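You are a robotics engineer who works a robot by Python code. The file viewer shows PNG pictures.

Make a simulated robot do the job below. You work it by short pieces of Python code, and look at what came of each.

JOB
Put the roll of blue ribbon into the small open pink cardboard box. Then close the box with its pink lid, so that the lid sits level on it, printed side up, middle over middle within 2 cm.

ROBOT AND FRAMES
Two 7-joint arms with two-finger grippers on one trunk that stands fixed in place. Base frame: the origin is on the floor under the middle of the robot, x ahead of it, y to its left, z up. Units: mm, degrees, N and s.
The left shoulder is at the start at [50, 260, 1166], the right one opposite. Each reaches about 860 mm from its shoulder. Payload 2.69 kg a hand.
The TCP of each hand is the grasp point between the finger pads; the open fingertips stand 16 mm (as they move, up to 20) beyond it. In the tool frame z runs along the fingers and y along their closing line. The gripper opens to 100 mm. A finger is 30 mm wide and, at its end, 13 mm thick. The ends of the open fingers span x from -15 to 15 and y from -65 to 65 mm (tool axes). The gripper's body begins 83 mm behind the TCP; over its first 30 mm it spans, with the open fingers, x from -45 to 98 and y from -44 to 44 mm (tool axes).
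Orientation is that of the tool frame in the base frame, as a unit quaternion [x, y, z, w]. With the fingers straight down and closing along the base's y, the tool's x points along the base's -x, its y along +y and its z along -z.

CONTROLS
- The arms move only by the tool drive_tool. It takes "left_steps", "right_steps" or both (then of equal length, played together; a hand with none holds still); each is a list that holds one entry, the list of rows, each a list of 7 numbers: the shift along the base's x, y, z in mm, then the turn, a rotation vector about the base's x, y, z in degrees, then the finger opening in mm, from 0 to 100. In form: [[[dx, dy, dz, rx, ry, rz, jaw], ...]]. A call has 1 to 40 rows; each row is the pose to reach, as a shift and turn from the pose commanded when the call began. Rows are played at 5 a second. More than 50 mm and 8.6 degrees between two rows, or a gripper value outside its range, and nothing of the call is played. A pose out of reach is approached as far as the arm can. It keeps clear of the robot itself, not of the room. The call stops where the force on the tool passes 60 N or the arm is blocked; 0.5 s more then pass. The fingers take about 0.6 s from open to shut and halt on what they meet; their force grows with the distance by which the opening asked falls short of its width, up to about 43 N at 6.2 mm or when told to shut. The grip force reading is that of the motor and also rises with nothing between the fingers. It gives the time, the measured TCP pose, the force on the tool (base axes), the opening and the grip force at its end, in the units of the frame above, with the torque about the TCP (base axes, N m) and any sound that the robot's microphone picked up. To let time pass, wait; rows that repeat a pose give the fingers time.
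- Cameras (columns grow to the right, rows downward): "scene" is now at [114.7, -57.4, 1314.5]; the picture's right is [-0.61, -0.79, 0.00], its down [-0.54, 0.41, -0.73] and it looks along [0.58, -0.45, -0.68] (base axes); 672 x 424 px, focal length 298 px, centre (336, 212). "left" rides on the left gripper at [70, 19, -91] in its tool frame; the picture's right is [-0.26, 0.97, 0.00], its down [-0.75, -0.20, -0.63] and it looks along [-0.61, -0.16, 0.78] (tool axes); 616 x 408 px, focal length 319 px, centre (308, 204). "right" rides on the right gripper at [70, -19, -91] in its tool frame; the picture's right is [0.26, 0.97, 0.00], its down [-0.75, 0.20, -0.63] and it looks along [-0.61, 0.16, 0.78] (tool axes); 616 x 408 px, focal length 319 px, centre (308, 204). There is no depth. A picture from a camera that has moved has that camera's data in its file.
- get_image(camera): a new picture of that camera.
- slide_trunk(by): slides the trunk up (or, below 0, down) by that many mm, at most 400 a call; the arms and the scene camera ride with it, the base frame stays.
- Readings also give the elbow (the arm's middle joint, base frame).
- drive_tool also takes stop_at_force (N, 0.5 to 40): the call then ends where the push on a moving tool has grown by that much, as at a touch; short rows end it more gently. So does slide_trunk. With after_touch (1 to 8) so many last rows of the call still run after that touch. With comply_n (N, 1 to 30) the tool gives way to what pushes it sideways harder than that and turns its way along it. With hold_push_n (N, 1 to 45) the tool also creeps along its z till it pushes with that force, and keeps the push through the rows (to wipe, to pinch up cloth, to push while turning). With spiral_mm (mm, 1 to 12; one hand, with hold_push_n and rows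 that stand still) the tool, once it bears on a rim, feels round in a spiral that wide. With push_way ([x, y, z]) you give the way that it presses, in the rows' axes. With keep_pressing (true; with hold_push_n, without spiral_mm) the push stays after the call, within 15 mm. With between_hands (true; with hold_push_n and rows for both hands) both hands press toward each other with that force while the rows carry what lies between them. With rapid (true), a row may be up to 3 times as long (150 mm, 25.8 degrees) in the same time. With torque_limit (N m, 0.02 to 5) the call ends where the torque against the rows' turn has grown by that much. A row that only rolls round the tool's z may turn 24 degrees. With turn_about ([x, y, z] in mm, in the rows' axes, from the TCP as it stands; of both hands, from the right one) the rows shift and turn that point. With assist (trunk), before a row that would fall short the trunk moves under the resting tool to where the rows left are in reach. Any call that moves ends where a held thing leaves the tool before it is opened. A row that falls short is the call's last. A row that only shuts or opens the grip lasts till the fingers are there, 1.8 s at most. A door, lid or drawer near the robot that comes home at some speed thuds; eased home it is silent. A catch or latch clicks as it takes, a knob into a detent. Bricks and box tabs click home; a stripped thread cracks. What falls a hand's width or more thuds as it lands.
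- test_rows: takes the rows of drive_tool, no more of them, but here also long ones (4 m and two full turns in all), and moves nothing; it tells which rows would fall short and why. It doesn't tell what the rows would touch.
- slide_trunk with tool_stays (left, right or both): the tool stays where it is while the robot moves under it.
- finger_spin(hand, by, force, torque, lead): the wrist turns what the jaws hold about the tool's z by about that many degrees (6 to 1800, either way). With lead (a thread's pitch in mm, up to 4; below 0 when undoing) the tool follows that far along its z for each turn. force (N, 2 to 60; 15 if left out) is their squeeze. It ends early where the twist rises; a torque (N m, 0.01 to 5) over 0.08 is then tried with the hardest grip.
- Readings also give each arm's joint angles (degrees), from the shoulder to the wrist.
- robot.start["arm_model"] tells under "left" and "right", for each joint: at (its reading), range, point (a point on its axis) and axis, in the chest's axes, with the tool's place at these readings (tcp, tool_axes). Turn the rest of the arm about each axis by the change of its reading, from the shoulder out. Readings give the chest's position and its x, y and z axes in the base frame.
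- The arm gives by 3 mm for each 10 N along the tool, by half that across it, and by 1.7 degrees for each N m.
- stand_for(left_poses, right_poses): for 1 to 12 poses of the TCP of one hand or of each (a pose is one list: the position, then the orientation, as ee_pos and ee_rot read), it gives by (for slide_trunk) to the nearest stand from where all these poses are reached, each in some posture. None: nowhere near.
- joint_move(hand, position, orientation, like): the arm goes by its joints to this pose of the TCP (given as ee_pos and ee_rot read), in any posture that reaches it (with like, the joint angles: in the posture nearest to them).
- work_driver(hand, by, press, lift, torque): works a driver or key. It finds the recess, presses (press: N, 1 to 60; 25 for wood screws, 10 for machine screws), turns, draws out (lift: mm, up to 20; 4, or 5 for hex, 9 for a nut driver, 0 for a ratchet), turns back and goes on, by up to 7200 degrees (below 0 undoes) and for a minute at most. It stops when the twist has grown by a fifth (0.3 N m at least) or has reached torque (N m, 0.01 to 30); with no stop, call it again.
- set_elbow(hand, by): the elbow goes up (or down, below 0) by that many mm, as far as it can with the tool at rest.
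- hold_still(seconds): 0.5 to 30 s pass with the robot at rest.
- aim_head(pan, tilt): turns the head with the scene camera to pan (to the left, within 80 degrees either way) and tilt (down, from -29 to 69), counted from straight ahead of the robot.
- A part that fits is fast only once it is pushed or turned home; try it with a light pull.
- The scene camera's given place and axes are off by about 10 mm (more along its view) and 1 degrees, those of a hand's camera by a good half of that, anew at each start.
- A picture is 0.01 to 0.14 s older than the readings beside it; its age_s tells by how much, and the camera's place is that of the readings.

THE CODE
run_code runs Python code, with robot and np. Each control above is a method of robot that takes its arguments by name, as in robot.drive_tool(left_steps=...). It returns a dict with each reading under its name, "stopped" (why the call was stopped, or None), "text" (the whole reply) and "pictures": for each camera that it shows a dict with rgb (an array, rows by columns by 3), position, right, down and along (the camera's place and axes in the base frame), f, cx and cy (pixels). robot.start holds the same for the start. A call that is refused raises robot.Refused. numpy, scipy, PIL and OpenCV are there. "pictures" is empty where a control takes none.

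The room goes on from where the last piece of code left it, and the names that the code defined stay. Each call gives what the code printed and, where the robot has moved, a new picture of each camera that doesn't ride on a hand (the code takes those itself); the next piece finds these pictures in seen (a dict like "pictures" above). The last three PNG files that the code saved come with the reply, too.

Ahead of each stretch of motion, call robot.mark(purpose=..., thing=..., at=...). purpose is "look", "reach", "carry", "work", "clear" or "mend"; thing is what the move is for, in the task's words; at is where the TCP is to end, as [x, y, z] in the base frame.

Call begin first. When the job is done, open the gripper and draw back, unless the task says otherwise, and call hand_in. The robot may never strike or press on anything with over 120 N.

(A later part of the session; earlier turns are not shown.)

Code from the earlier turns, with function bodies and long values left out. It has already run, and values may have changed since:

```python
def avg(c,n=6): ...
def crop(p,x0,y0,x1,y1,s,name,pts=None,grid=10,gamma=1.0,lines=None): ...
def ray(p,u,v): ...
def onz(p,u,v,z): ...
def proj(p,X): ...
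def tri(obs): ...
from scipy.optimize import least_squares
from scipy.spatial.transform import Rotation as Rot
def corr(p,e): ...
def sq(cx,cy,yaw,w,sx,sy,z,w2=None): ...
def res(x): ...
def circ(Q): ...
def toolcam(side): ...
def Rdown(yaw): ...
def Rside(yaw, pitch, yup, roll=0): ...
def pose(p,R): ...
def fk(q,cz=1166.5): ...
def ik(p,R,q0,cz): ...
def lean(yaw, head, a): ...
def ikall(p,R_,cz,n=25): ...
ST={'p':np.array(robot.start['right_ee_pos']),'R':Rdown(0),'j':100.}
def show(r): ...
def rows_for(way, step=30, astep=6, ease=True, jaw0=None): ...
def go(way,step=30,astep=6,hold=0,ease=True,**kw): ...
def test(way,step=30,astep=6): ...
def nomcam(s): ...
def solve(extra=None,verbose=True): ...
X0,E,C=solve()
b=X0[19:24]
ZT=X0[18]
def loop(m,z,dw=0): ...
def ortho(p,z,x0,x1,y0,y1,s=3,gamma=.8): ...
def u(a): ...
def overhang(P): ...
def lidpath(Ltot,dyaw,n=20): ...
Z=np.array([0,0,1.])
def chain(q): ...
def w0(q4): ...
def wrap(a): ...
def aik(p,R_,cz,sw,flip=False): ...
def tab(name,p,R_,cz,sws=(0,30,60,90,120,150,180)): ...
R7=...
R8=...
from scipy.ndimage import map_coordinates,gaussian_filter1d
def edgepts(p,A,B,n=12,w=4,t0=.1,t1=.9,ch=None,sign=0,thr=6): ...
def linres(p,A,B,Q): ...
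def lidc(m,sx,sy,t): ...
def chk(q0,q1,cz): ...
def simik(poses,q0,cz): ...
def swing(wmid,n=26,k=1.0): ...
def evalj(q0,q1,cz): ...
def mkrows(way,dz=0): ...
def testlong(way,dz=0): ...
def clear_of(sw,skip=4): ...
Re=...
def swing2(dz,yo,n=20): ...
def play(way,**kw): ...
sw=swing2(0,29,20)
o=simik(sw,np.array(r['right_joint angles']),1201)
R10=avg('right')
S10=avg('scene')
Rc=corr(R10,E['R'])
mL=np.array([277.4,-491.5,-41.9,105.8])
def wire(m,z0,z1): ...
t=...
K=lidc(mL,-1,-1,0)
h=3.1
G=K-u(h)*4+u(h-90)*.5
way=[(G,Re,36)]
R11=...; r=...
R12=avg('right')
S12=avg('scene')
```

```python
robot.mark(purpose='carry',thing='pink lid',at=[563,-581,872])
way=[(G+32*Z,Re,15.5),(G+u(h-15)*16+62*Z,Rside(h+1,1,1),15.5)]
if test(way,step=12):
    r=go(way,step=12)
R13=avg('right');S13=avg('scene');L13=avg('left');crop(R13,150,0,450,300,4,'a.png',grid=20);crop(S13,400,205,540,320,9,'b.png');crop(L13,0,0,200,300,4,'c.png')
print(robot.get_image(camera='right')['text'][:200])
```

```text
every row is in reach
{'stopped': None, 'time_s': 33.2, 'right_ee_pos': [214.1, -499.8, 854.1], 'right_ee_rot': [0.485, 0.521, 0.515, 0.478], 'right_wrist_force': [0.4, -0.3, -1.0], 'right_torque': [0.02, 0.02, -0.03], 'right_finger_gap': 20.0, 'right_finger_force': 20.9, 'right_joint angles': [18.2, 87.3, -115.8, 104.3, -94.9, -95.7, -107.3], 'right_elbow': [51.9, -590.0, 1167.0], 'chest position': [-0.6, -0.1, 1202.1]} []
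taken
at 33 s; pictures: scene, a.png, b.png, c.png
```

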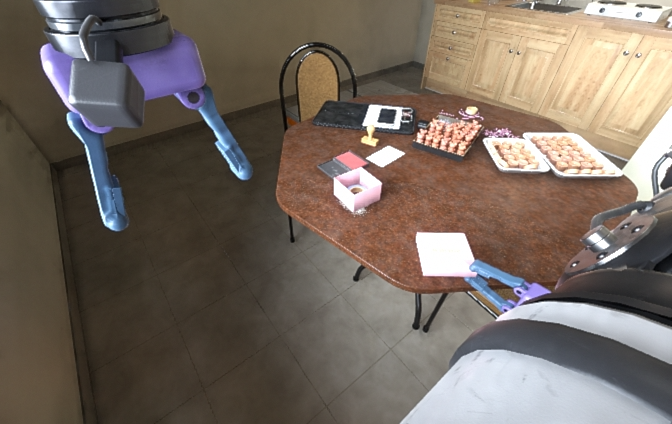

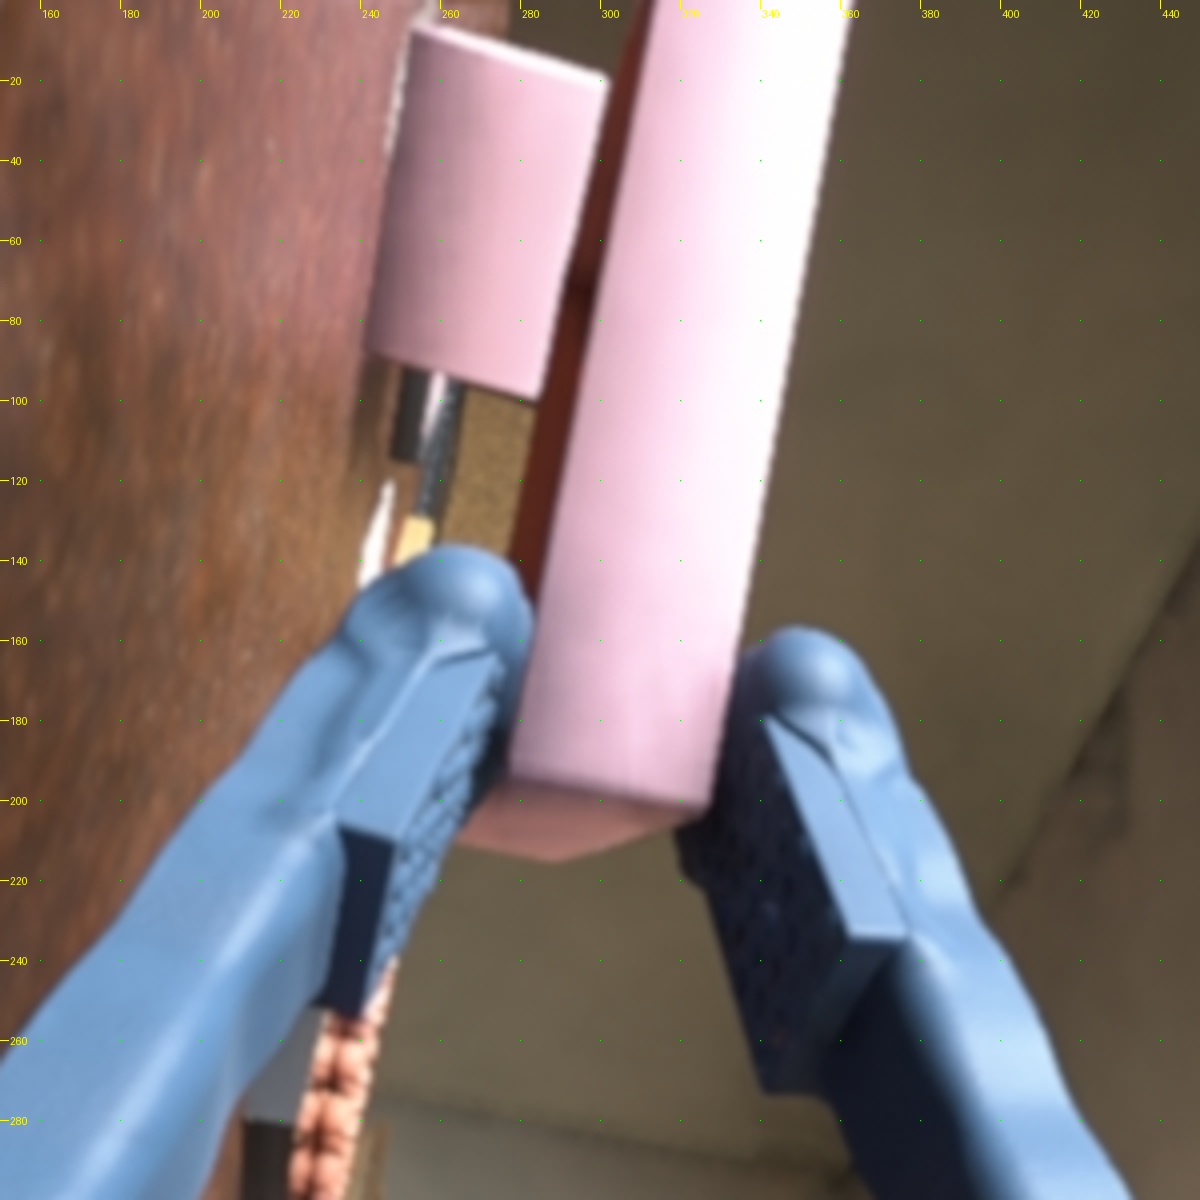

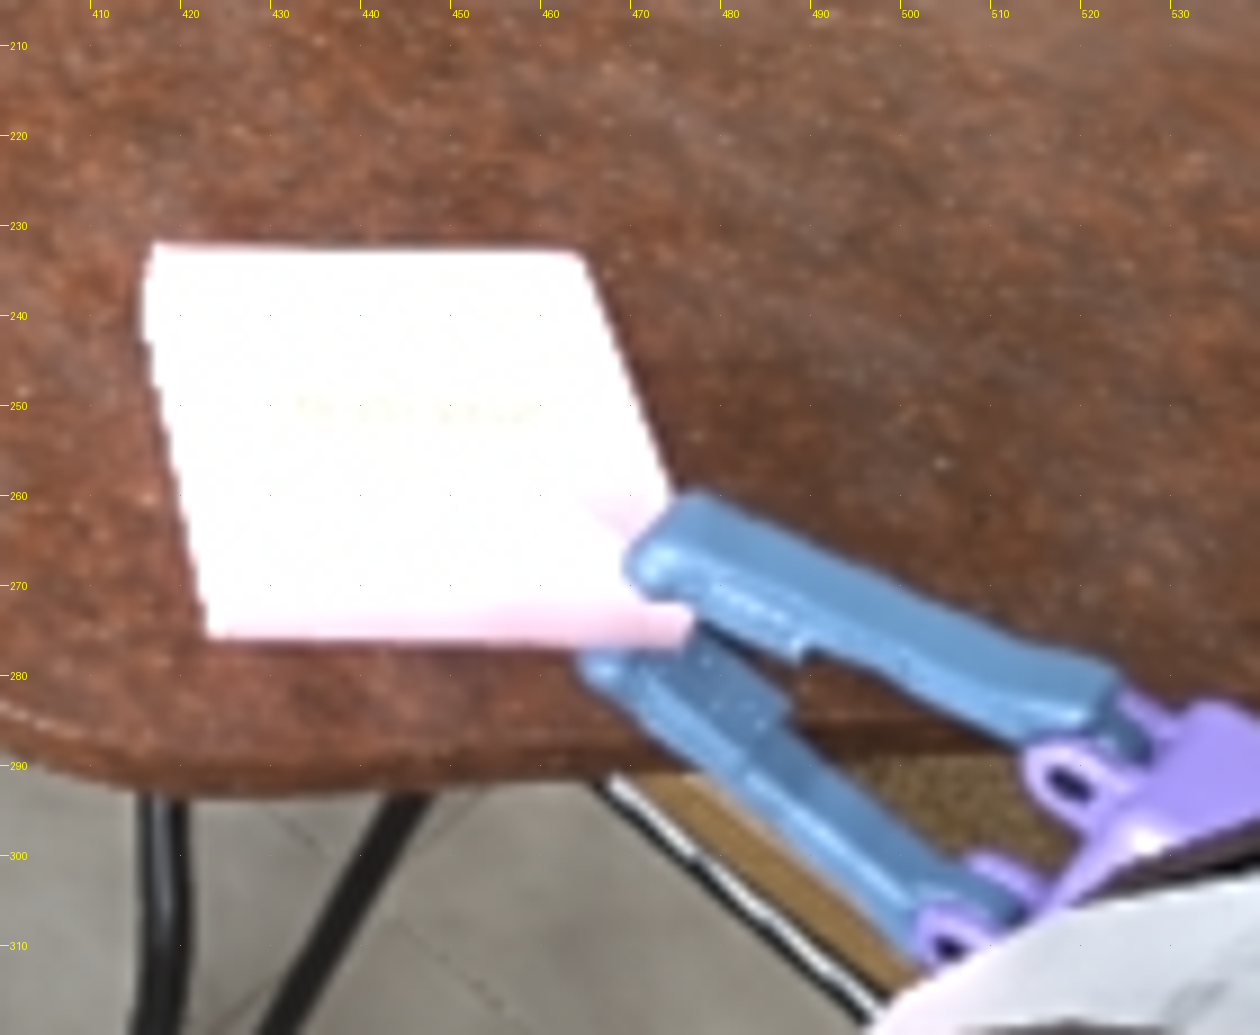

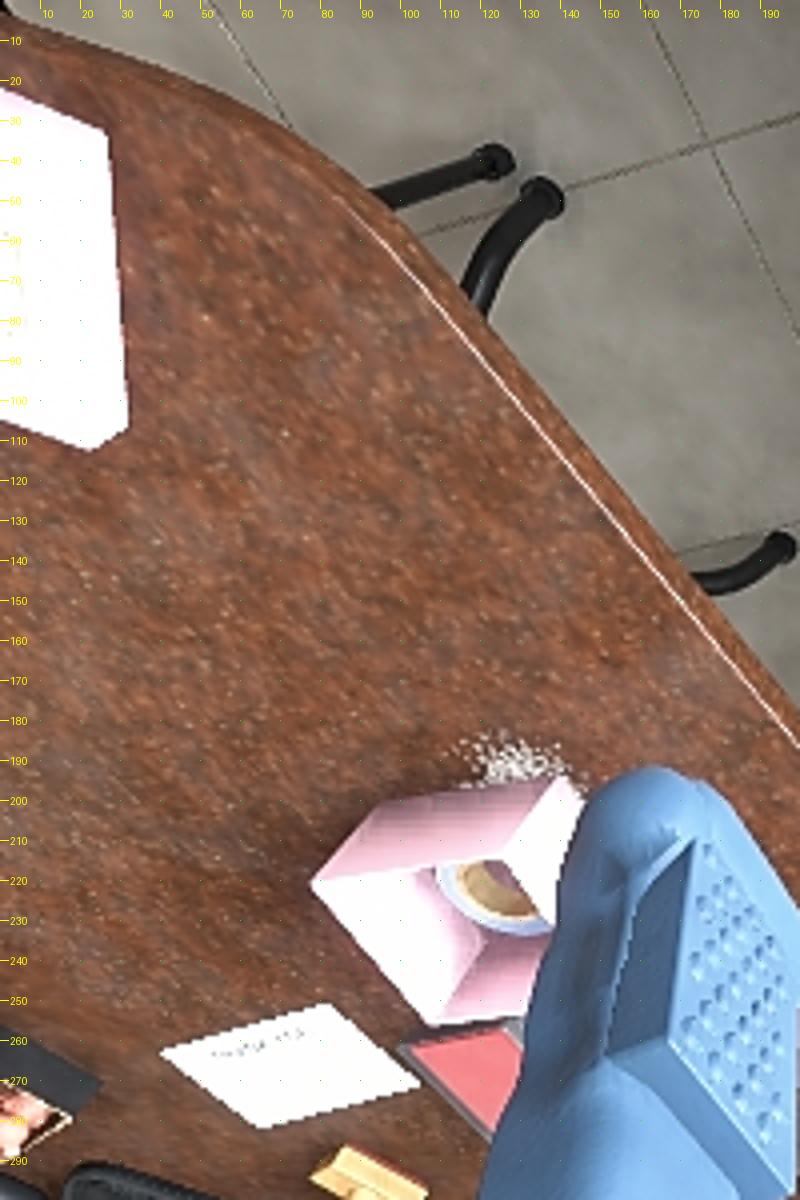

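```python
LW,LH=105.8,20.0
def lp(sx,sy,t,w=None): return np.array([sx*(w or LW)/2,sy*(w or LW)/2,t*LH])
def T(m): return np.array(m[:3]),Rot.from_rotvec(np.radians(m[3:6]))
def toolpose(p):
    # tool pose implied by a right-camera picture's nominal camera pose
    B=np.stack([p['right'],p['down'],p['along']],1);Rt=Rot.from_matrix(B@BN.T);return p['position']-Rt.apply(PN),Rt
rr=robot.get_image(camera='right');print(rr.keys())
Rt=Rot.from_quat(r['right_ee_rot']);pt=np.array(r['right_ee_pos'])
print(Rt.inv().apply(R13['position']-pt),[Rt.inv().apply(R13[k]).round(4).tolist() for k in('right','down','along')],nomcam(-1))
nc=nomcam(-1);BN=np.stack([nc['right'],nc['down'],nc['along']],1);PN=Rt.inv().apply(R13['position']-pt)
print(toolpose(R12)[0],toolpose(R10)[0],toolpose(R8)[0],toolpose(R7)[0])
def lidworld(m,pt,Rt):
    t,R_=T(m);return lambda X: pt+Rt.apply(t+R_.apply(X))
p11,Rt11=toolpose(R11)
mh0=np.r_[Rt11.inv().apply(np.array([mL[0],mL[1],781.5])-p11),np.degrees((Rt11.inv()*Rot.from_euler('z',mL[2],degrees=True)).as_rotvec())]
p13,Rt13=toolpose(R13);Rc=corr(R13,E['R']);Sc=corr(S13,E['S'])
def fitlid(views,m0,pt,Rt,pts=(),prior=None,it=2):
    m=m0.copy()
    for k in range(it):
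        F=lidworld(m,pt,Rt)
        Q=[(p,a,b_,edgepts(p,F(lp(*a)),F(lp(*b_)),**{**kw,**({'w':min(kw.get('w',4),3)} if k else {})})) for p,a,b_,kw in views]
        def res(m):
            F=lidworld(m,pt,Rt)
            return np.concatenate([linres(p,F(lp(*a)),F(lp(*b_)),q)/(.4*np.sqrt(max(len(q),2)/2)) for p,a,b_,q in Q]+[linres(p,F(A),F(B),np.array([q]))/s_ for p,A,B,q,s_ in pts]+[(m-m0)/(prior if prior is not None else [5,5,5,3,3,3])])
        s=least_squares(res,m,loss='soft_l1');m=s.x
    print('cost',s.cost,[len(q[3]) for q in Q],'sd',np.sqrt(np.diag(np.linalg.inv(s.jac.T@s.jac))))
    return m
V=[(Rc,(-1,-1,1),(-1,1,1),dict(w=7,t0=.15,t1=.7)),(Rc,(-1,-1,0),(-1,1,0),dict(w=7,t0=.2,t1=.7)),(Rc,(-1,-1,1),(1,-1,1),dict(w=4,t0=.3,t1=.85,ch=[1,0,0],thr=3)),(Rc,(1,-1,0),(1,-1,1),dict(w=3,t0=.3,t1=.8,ch=[1,0,0],thr=3)),(Rc,(-1,-1,0),(-1,-1,1),dict(w=5,t0=.2,t1=.8,thr=3)),(Rc,(1,-1,0),(1,1,0),dict(w=4,t0=.5,t1=.72,ch=[0,1,0],thr=3)),
(Sc,(1,1,1),(1,-1,1),dict(w=3)),(Sc,(1,-1,1),(-1,-1,1),dict(w=3,t1=.6)),(Sc,(-1,1,0),(-1,-1,0),dict(w=3,t1=.7)),(Sc,(-1,1,0),(1,1,0),dict(w=3))]
mh=fitlid(V,mh0,p13,Rt13,pts=[(Rc,lp(1,1,0,LW-4),lp(1,1,1,LW-4),(295,72),1.5)])
def desc(m):
    t,R_=T(m);print('centre',t,'diag',R_.apply([.7071,.7071,0])*57.3,'up',R_.apply(Z)*57.3,'corner',t+R_.apply(lp(-1,-1,0)))
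desc(mh0);desc(mh)
def lwire(F): 
    c4=[(1,1),(1,-1),(-1,-1),(-1,1),(1,1)]
    return [[F(lp(*c,t)) for c in c4] for t in(0,1)]+[[F(lp(*c,0)),F(lp(*c,1))] for c in c4[:4]]
F=lidworld(mh,p13,Rt13)
crop(R13,230,0,380,230,6,'a.png',grid=20,gamma=.7,lines=[proj(Rc,w) for w in lwire(F)+wire(b,ZT,ZT+b[4])]);crop(S13,400,205,540,320,9,'b.png',lines=[proj(Sc,w) for w in lwire(F)])
```

```text
dict_keys(['stopped', 'text', 'taken', 'pictures'])
[ 71.09 -19.08 -90.62] [[0.2558, 0.9667, -0.0004], [-0.7503, 0.1983, -0.6308], [-0.6096, 0.1617, 0.776]] {'position': array([ 70. , -18.8, -91. ]), 'right': array([0.26, 0.97, 0.  ]), 'along': array([-0.61,  0.16,  0.78]), 'down': array([-0.75,  0.2 , -0.63]), 'f': 318.7, 'cx': 308.0, 'cy': 204.0}
[ 198.89 -495.24  792.84] [ 151.14 -498.97  791.43] [ 326.41 -539.49  805.21] [ 425.65 -584.56  808.14]
cost 8.870495798687928 [12, 12, 12, 12, 12, 12, 12, 12, 12, 12] sd [0.32 0.11 0.37 0.21 0.21 0.25]
centre [ -0.76 -11.36  78.47] diag [-0.08 -0.11 57.3 ] up [ 0.27 57.3   0.11] corner [ -0.66 -11.22   3.66]
centre [ -0.34 -11.1   77.33] diag [-0.73 -0.9  57.29] up [ 0.17 57.29  0.9 ] corner [ 0.61 -9.92  2.53]
at 33 s; pictures: a.png, b.png
```

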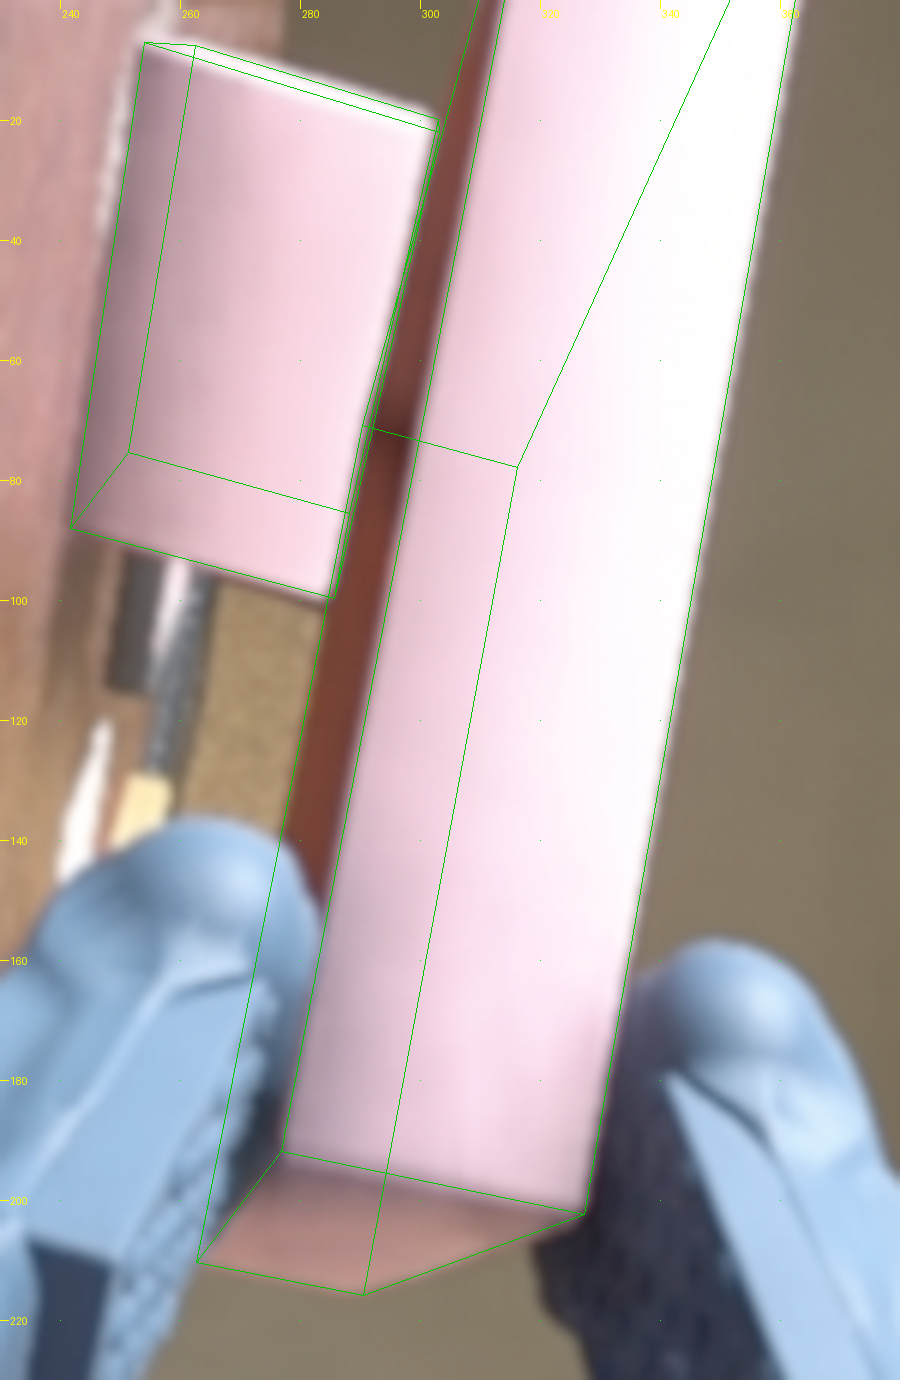

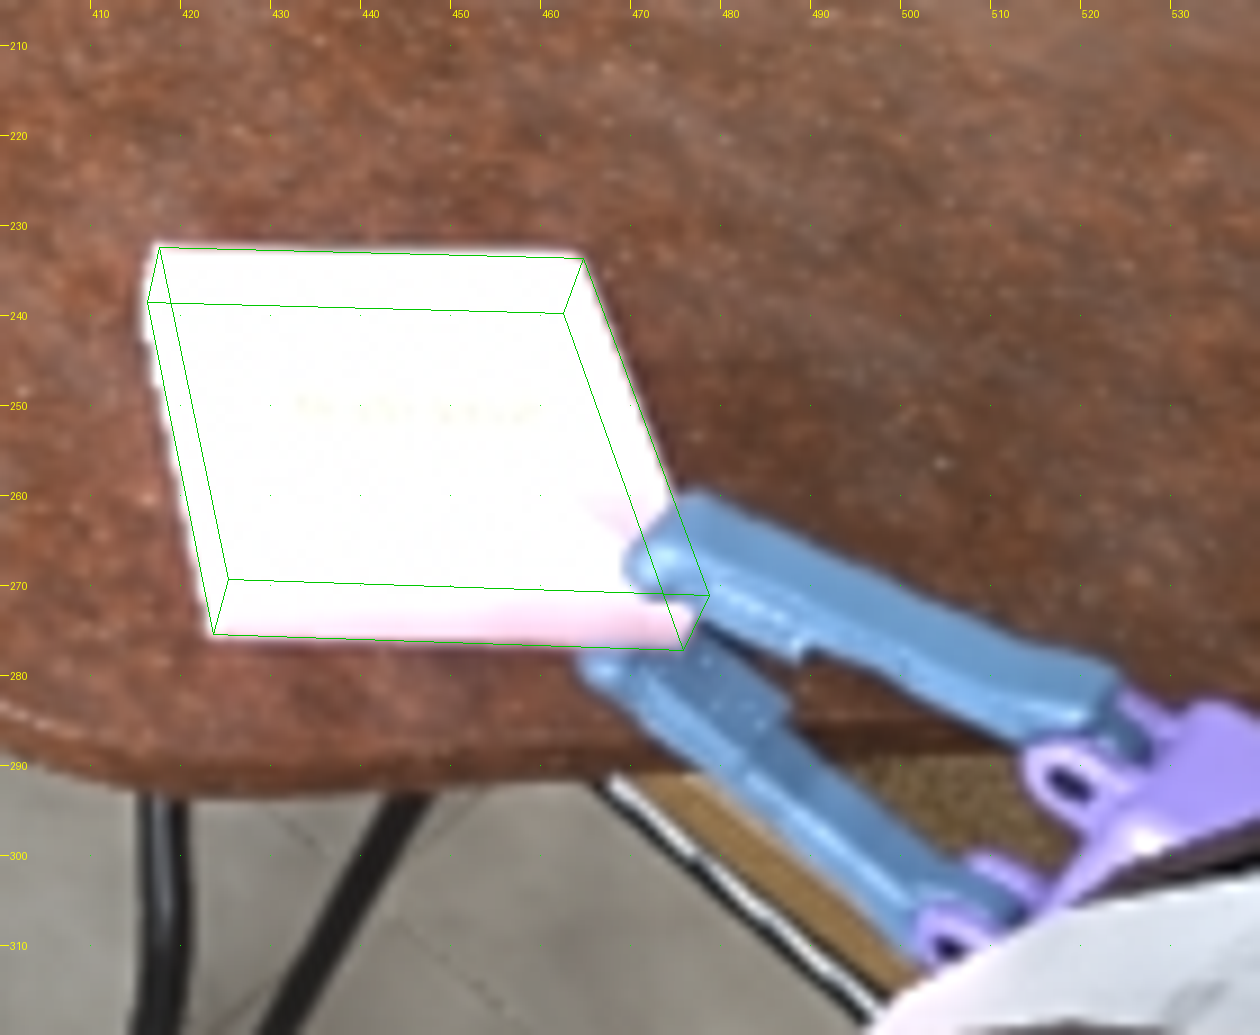

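```python
BX=np.array([621.2,-530.6,-4.1,98.7]);ZR=842.9
mh=(mh*2+mh0)/3*np.array([1,0,1,0,0,0])+mh*np.array([0,1,0,1,1,1])
def tool_for(s_,h0,beta=13.9,lat=0,bx=None,zr=None,m=None):
    bx=BX if bx is None else bx;zr=ZR if zr is None else zr;m=mh if m is None else m
    hd=bx[2]+45;Rl=Rot.from_rotvec(u(hd+90)*np.radians(beta))*Rot.from_euler('z',bx[2],degrees=True)
    cl=np.array([bx[0],bx[1],zr+h0])+u(hd)*s_+u(hd+90)*lat
    t,R_=T(m);Rt=Rl*R_.inv();return cl-Rt.apply(t),Rt
ph,Rh=tool_for(4,28);pf,_=tool_for(0,1);print(ph,pf,Rh.apply([0,0,1]))
ST['p']=np.array([214.3,-499.6,853.8])
rv=(Rh*ST['R'].inv()).as_rotvec();Rm=lambda t:Rot.from_rotvec(rv*t)*ST['R']
way=[([310,-523,888],Rm(.28),15.5),([440,-555,904],Rm(.65),15.5),(ph,Rh,15.5)]
robot.mark(purpose='carry',thing='pink lid',at=list(map(float,pf)))
if test(way+[(tool_for(4,5)[0],Rh,15.5),(pf,Rh,15.5)],step=22):
    r=go(way,step=21)
    R14=avg('right');S14=avg('scene');L14=avg('left');p14,Rt14=toolpose(R14);F=lidworld(mh,p14,Rt14)
    W_=lwire(F)+wire(BX,ZR-62.3,ZR)
    crop(R14,0,0,450,320,3,'a.png',grid=20,lines=[proj(corr(R14,E['R']),w) for w in W_]);crop(S14,320,135,430,225,11,'b.png',gamma=1.5);crop(L14,20,180,170,290,8,'c.png',gamma=1.5)
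```

```text
[ 569.23 -576.33  899.19] [ 566.21 -578.95  872.19] [ 0.73  0.65 -0.22]
every row is in reach
{'stopped': None, 'time_s': 37.5, 'right_ee_pos': [571.2, -575.1, 898.4], 'right_ee_rot': [0.321, 0.713, 0.569, 0.253], 'right_wrist_force': [0.9, -0.8, 0.0], 'right_torque': [-0.02, 0.01, 0.01], 'right_finger_gap': 20.0, 'right_finger_force': 20.6, 'right_joint angles': [59.5, 60.1, -101.2, 31.4, -157.8, -71.9, -29.4], 'right_elbow': [204.0, -536.3, 1104.0], 'chest position': [-0.0, -0.2, 1201.6]} []
at 37 s; pictures: scene, a.png, b.png, c.png
```

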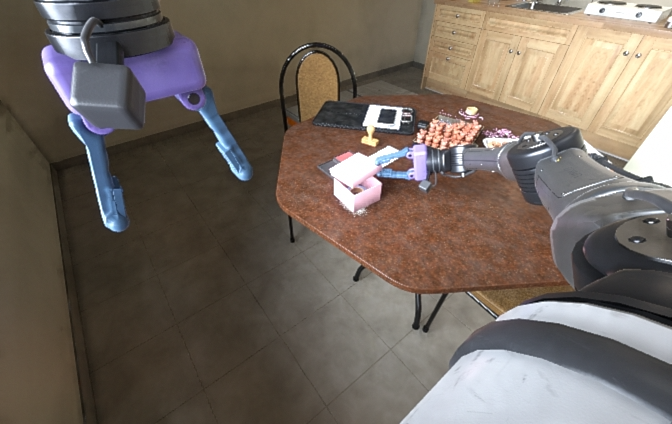

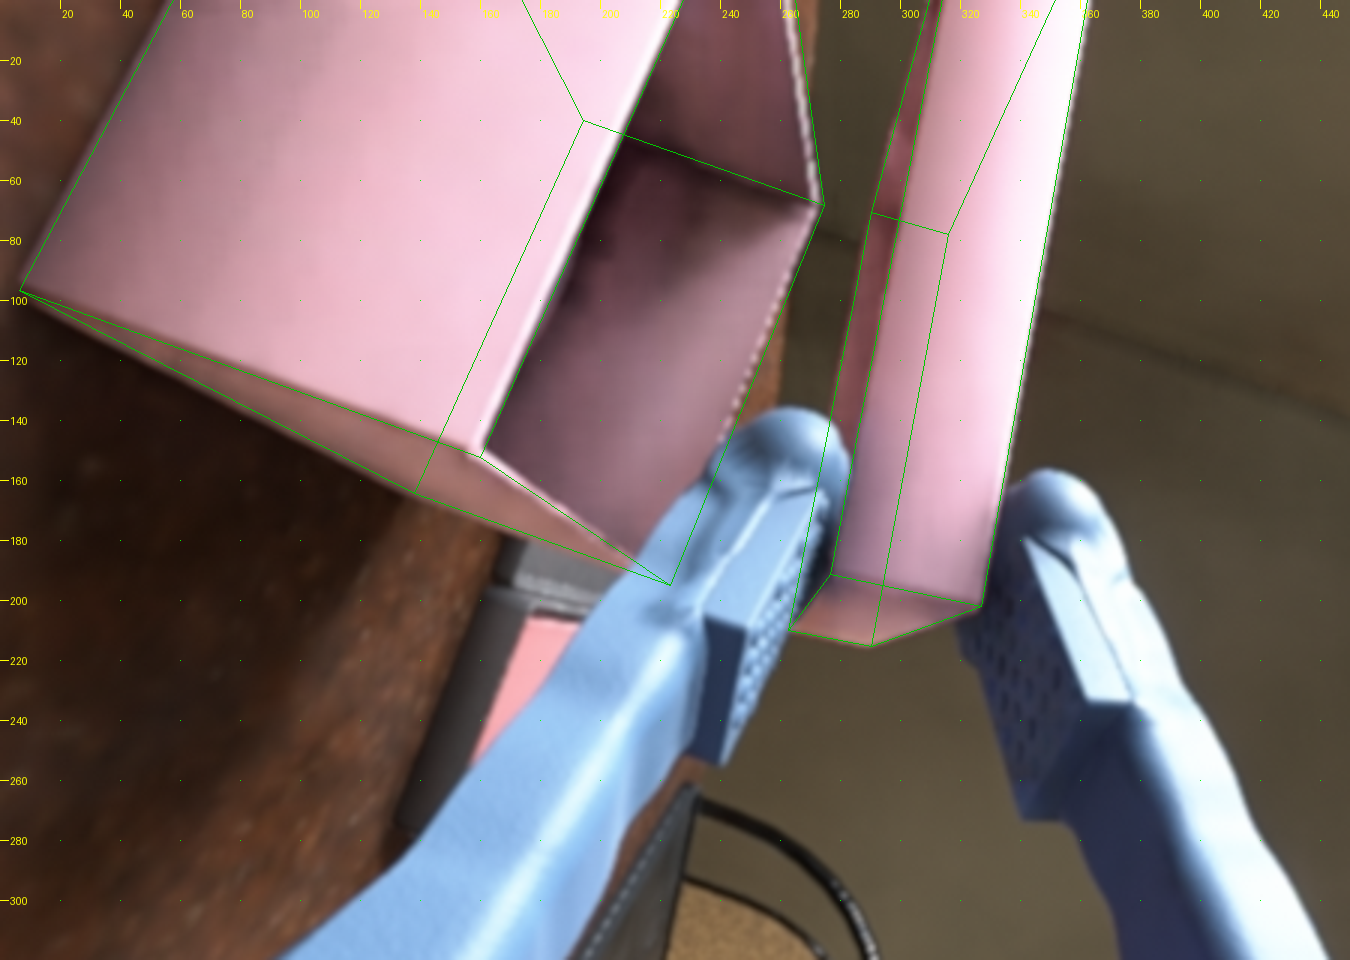

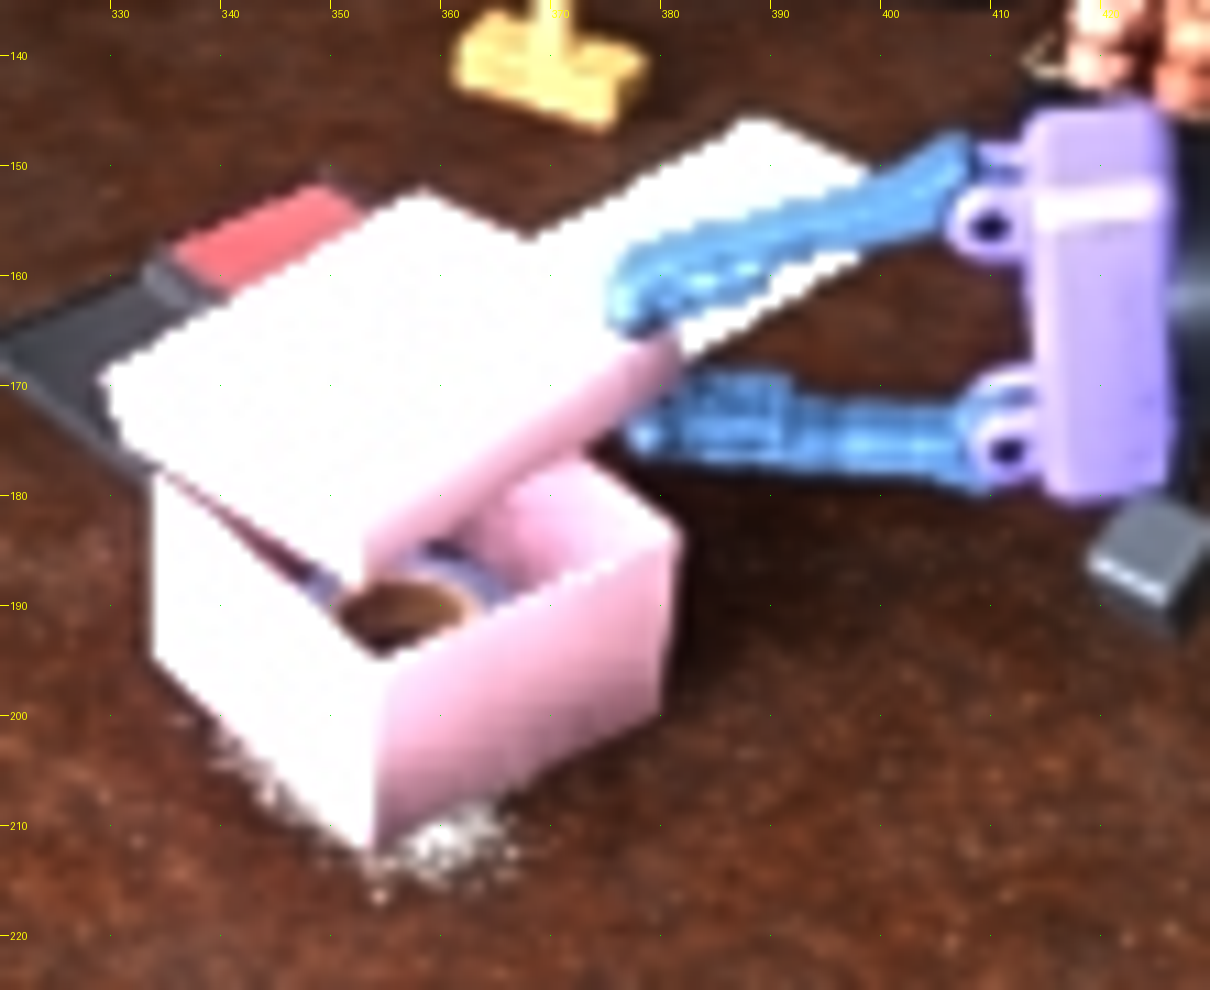

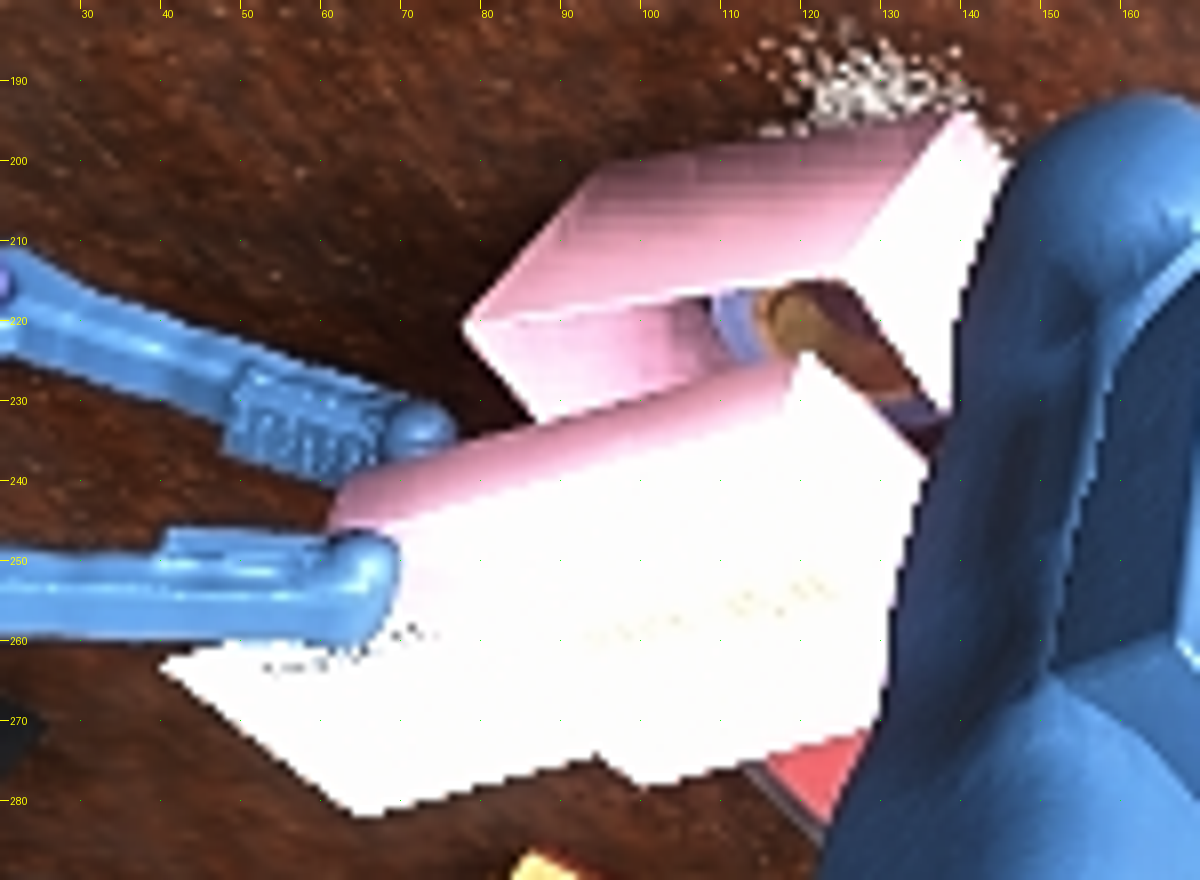

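```python
BW,BH=98.7,62.3
def bp(bx,sx,sy,t): return sq(bx[0],bx[1],bx[2],BW,sx,sy,bx[3]-(1-t)*BH)
def lw(ml,*a): t,R_=T(ml);return t+R_.apply(lp(*a))
def joint(cams,eds,bx0,ml0,lid_prior=(3,3,3,1,1,1),extra=()):
    names=list(cams);x=np.r_[bx0,ml0,np.zeros(7*len(names))];x0=x.copy()
    pr=np.r_[3,3,3,.5,lid_prior,np.concatenate([([.3,.3,.3,.15,.15,.15,.4] if k=='R' else [1.5,1.5,1.5,.15,.15,.15,.4]) for k in names])]
    def parts(x): return x[:4],x[4:10],{k:corr(cams[k],x[10+7*i:16+7*i]) for i,k in enumerate(names)},{k:x[16+7*i] for i,k in enumerate(names)}
    for it in range(3):
        bx,ml,Cc,_=parts(x);Q=[]
        for k,o,a,b_,kw in eds:
            f=(lambda *a:bp(bx,*a)) if o=='b' else (lambda *a:lw(ml,*a))
            kw=dict(kw);kw.setdefault('w',5 if k=='R' else 2.5)
            if it: kw['w']=min(kw['w'],2.5 if k=='R' else 1.8)
            q=edgepts(Cc[k],f(*a),f(*b_),**kw)
            if len(q):
                g=Cc[k]['rgb'].astype(float).mean(2);e0=linres(Cc[k],f(*a),f(*b_),q)
                n=np.array([(linres(Cc[k],f(*a),f(*b_),q+[1,0])-e0)[0],(linres(Cc[k],f(*a),f(*b_),q+[0,1])-e0)[0]])
                smp=lambda z:map_coordinates(g,[z[:,1]-.5,z[:,0]-.5],order=1).mean()
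                Q.append((k,o,a,b_,q,np.sign(smp(q+1.5*n)-smp(q-1.5*n))))
        def res(x,v=False):
            bx,ml,Cc,bi=parts(x);out=[]
            for k,o,a,b_,q,sg in Q:
                f=(lambda *a:bp(bx,*a)) if o=='b' else (lambda *a:lw(ml,*a))
                e=linres(Cc[k],f(*a),f(*b_),q)+sg*bi[k]
                if v and abs(e).mean()>.45: print('  ',k,o,a,b_,len(q),e.mean().round(2),e.std().round(2))
                out.append(e/((.5 if k=='R' else .2)*np.sqrt(max(len(q),2)/2)))
            for k,A,B,q,s_ in extra: out.append(linres(Cc[k],lw(ml,*A),lw(ml,*B),np.array([q]))/s_)
            return np.concatenate(out+[(x-x0)/pr])
        s=least_squares(res,x,loss='soft_l1');x=s.x
    res(x,True);bx,ml,Cc,bi=parts(x)
    def rel(x):
        bx,ml=x[:4],x[4:10];hd=bx[2]+45;d=ml[:3]-[bx[0],bx[1],bx[3]];R_=T(ml)[1];dg=R_.apply([.7071,.7071,0]);sd_=R_.apply([-.7071,.7071,0])
        return np.array([d@u(hd),d@u(hd+90),d[2],np.degrees(np.arctan2(dg[1],dg[0]))-hd,-np.degrees(np.arcsin(dg[2])),np.degrees(np.arcsin(sd_[2]))])
    J=np.array([(rel(x+1e-4*e)-rel(x))/1e-4 for e in np.eye(len(x))]).T
    print('cost',round(s.cost,1),'box',bx,'bias',bi);print('s,lat,h0,dyaw,beta,roll',rel(x),'sd',np.sqrt(np.diag(J@np.linalg.inv(s.jac.T@s.jac)@J.T)))
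    return bx,ml,Cc,rel(x)
RL=[('R','l',(-1,-1,1),(-1,1,1),dict(w=3,t0=.15,t1=.7)),('R','l',(-1,-1,0),(-1,1,0),dict(w=3,t0=.2,t1=.7)),('R','l',(-1,-1,1),(1,-1,1),dict(w=3,t0=.3,t1=.85,ch=[1,0,0],thr=3)),('R','l',(1,-1,0),(1,-1,1),dict(w=3,t0=.3,t1=.8,ch=[1,0,0],thr=3)),('R','l',(-1,-1,0),(-1,-1,1),dict(w=4,t0=.2,t1=.8,thr=2))]
eds=RL+[('R','l',(1,-1,0),(1,1,0),dict(w=3,t0=.55,t1=.95,ch=[1,-1,0],thr=3)),('R','l',(1,1,0),(-1,1,0),dict(w=3,t0=.1,t1=.4,ch=[1,-1,0],thr=3)),
('R','b',(-1,-1,0),(-1,1,0),dict(t0=.05,t1=.35,thr=3)),('R','b',(-1,-1,0),(-1,-1,1),dict(thr=3)),('R','b',(-1,-1,0),(1,-1,0),dict(t0=.3,thr=3)),('R','b',(1,-1,0),(1,-1,1),dict(t1=.7,ch=[1,0,0],thr=3)),
('R','b',(-.96,-.96,1),(-.96,1,1),dict(t0=.05,t1=.5)),('R','b',(1,-1,1),(1,1,1),dict(t0=.5,t1=.95)),('R','b',(1,1,1),(-1,1,1),dict(t0=.1,t1=.5)),
('S','b',(1,1,0),(1,1,1),dict(t1=.8)),('S','b',(1,1,0),(-1,1,0),dict(t1=.4)),('S','b',(-1,-1,0),(-1,1,0),dict(t1=.5)),('S','b',(-1,-1,0),(-1,-1,1),{}),('S','b',(-1,-1,1),(1,-1,1),dict(t1=.35)),
('S','l',(1,1,1),(1,-1,1),dict(ch=[0,1,0])),('S','l',(1,-1,1),(-1,-1,1),dict(t1=.35)),('S','l',(1,1,0),(1,1,1),dict(t0=.3,t1=.7,n=3)),('S','l',(-1,-1,0),(-1,1,0),dict(t0=.17,t1=.28,n=3)),('S','l',(-1,-1,1),(-1,1,1),dict(t0=.25,ch=[0,1,0])),('S','l',(1,1,0),(-1,1,0),dict(t0=.5,t1=.9,w=1.5,ch=[0,1,0])),
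('L','b',(-1,-1,0),(-1,-1,1),{}),('L','b',(-1,-1,1),(1,-1,1),dict(t0=.05,t1=.28)),('L','b',(-1,-1,0),(-1,1,0),dict(t1=.5,thr=3)),('L','b',(-1,1,0),(-1,1,1),dict(ch=[0,1,0])),('L','b',(-.96,.96,1),(1,.96,1),dict(t0=.08,t1=.4)),
('L','l',(-1,-1,0),(-1,1,0),dict(t0=.25,t1=.42)),('L','l',(-1,-1,0),(-1,1,0),dict(t0=.72,t1=.95,ch=[1,0,0],thr=3)),('L','l',(-1,1,0),(1,1,0),dict(t0=.05,t1=.4)),('L','l',(1,-1,1),(1,1,1),dict(t0=.07,t1=.45,ch=[0,1,0])),('L','l',(1,-1,1),(-1,-1,1),dict(t0=.04,t1=.14,n=4)),('L','l',(-1,-1,0),(-1,-1,1),dict(t0=.25,t1=.7,n=3)),('L','l',(-1,1,0),(-1,1,1),dict(t0=.25,t1=.75,n=3,ch=[0,1,0]))]
def mlw(p,Rt): t,R_=T(mh);return np.r_[p+Rt.apply(t),np.degrees((Rt*R_).as_rotvec())]
cams={'R':corr(R14,E['R']),'S':corr(S14,E['S']),'L':corr(L14,E['L'])}
bx,ml,Cc,rel=joint(cams,eds,np.r_[BX[:3],ZR],mlw(p14,Rt14),extra=[('R',(.96,.96,0),(.96,.96,1),(295,72),1.5)])
W_=lwire(lambda X:T(ml)[0]+T(ml)[1].apply(X))+wire([*bx[:3],BW],bx[3]-BH,bx[3])
crop(R14,0,0,400,240,3,'a.png',grid=20,lines=[proj(Cc['R'],w) for w in W_]);crop(S14,320,135,430,225,11,'b.png',gamma=1.5,lines=[proj(Cc['S'],w) for w in W_]);crop(L14,20,180,170,290,8,'c.png',gamma=1.5,lines=[proj(Cc['L'],w) for w in W_])
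```

```text
R l (-1, -1, 0) (-1, -1, 1) 12 -0.26 0.46
   R b (-1, -1, 0) (-1, -1, 1) 12 -0.55 0.43
   R b (-1, -1, 0) (1, -1, 0) 12 0.98 0.28
   R b (-0.96, -0.96, 1) (-0.96, 1, 1) 12 -0.47 0.12
   R b (1, 1, 1) (-1, 1, 1) 12 0.52 0.95
   S l (-1, -1, 0) (-1, 1, 0) 3 0.6 0.42
   S l (-1, -1, 1) (-1, 1, 1) 7 -0.71 0.05
   L b (-1, -1, 0) (-1, 1, 0) 12 0.18 0.55
   L l (-1, -1, 0) (-1, 1, 0) 12 0.52 0.34
   L l (-1, 1, 0) (-1, 1, 1) 3 0.68 0.05
cost 72.8 box [ 620.94 -527.93   -4.08  841.13] bias {'R': np.float64(0.12791133089633697), 'S': np.float64(0.34597227414411086), 'L': np.float64(0.17694949400966836)}
s,lat,h0,dyaw,beta,roll [ 4.77  0.31 29.11  0.74 14.1   0.37] sd [0.25 0.35 0.31 0.19 0.17 0.23]
at 37 s; pictures: a.png, b.png, c.png
```

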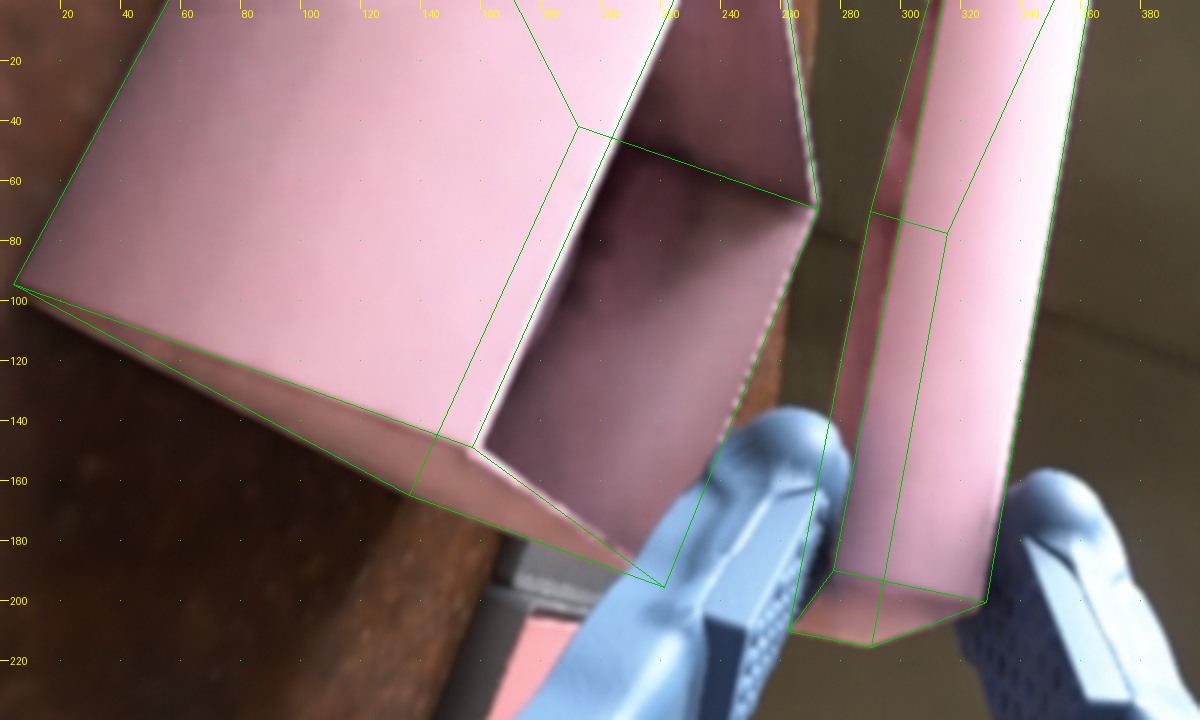

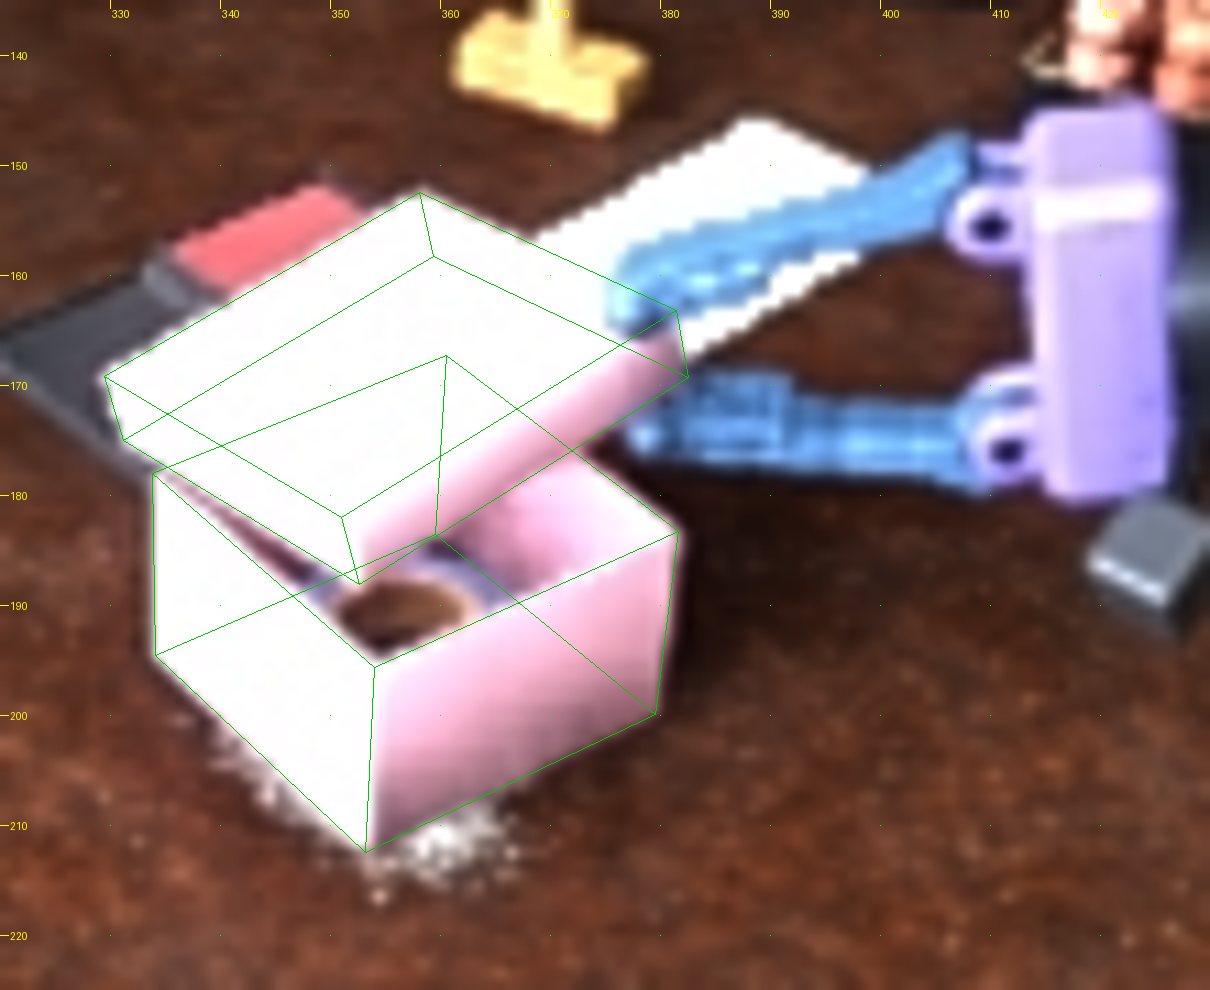

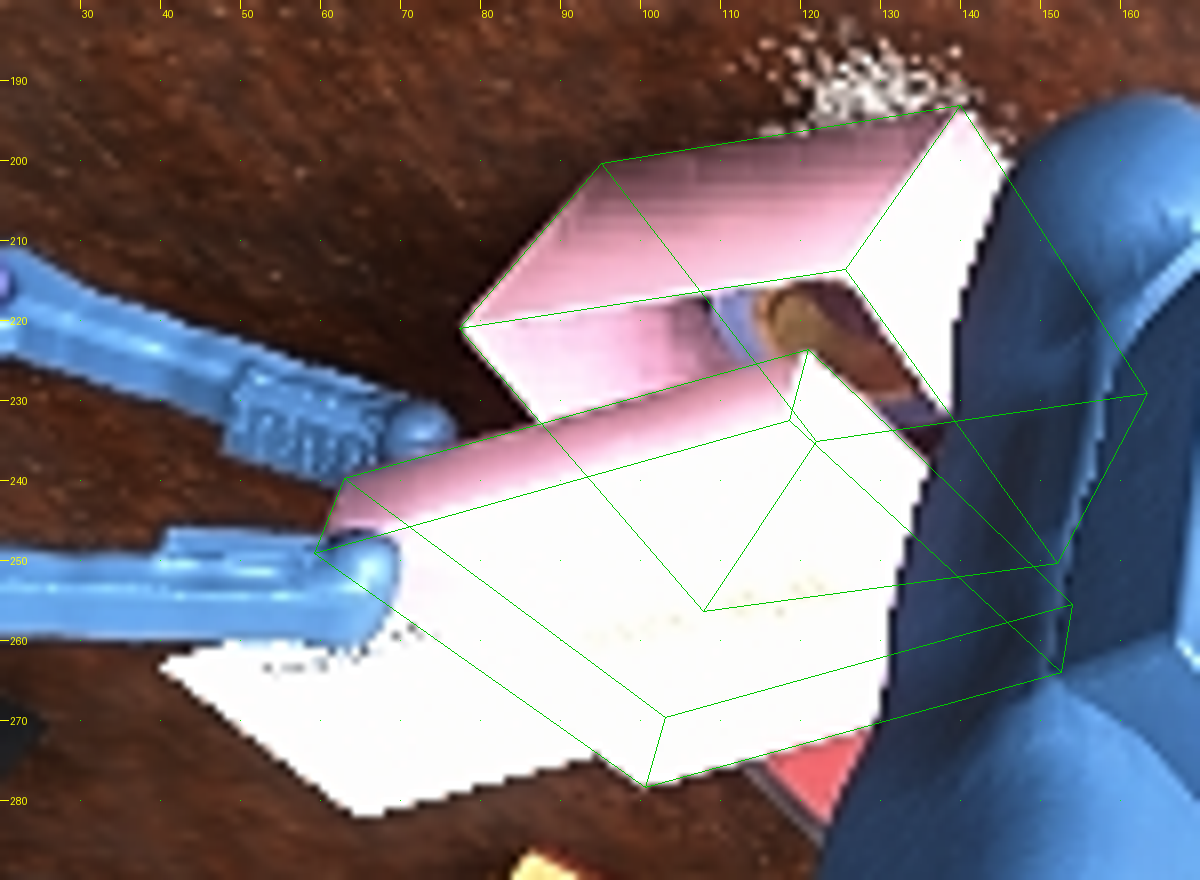

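```python
hd=40.9
def relmove(cur,tgt):
    d=np.array(tgt)-cur;t,_=T(mh);cl=ST['p']+ST['R'].apply(t)
    dR=Rot.from_rotvec(np.radians(Z*d[3]+u(hd+90)*d[4]+u(hd)*d[5]));Rt=dR*ST['R']
    return cl+u(hd)*d[0]+u(hd+90)*d[1]+Z*d[2]-Rt.apply(t),Rt
cur=np.array([4.8,0.3,29.0,0.62,14.1,0.25])
way=[(*relmove(cur,t_),15.5) for t_ in([4.6,0,14,0,14,0],[3.2,0,6,0,14,0],[0.2,0,3.8,0,14,0],[-0.2,0,1.5,0,14,0])]
robot.mark(purpose='carry',thing='pink lid',at=list(map(float,way[-1][0])))
if test(way,step=3.5):
    r=go(way,step=3.5,stop_at_force=4)
    R15=avg('right');S15=avg('scene');L15=avg('left');p15,Rt15=toolpose(R15)
    crop(R15,50,0,400,280,4,'a.png',grid=20);crop(S15,320,135,430,225,11,'b.png',gamma=1.5);crop(L15,20,180,170,290,8,'c.png',gamma=1.5)
```

```text
every row is in reach
{'stopped': None, 'time_s': 40.1, 'right_ee_pos': [564.9, -578.5, 871.0], 'right_ee_rot': [0.326, 0.712, 0.568, 0.255], 'right_wrist_force': [0.3, -0.4, 0.0], 'right_torque': [-0.01, -0.01, -0.03], 'right_finger_gap': 20.0, 'right_finger_force': 20.7, 'right_joint angles': [57.8, 54.7, -111.4, 22.6, -146.2, -76.6, -31.9], 'right_elbow': [220.0, -516.6, 1083.3], 'chest position': [0.3, 0.4, 1201.0]} []
at 40 s; pictures: scene, a.png, b.png, c.png
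```

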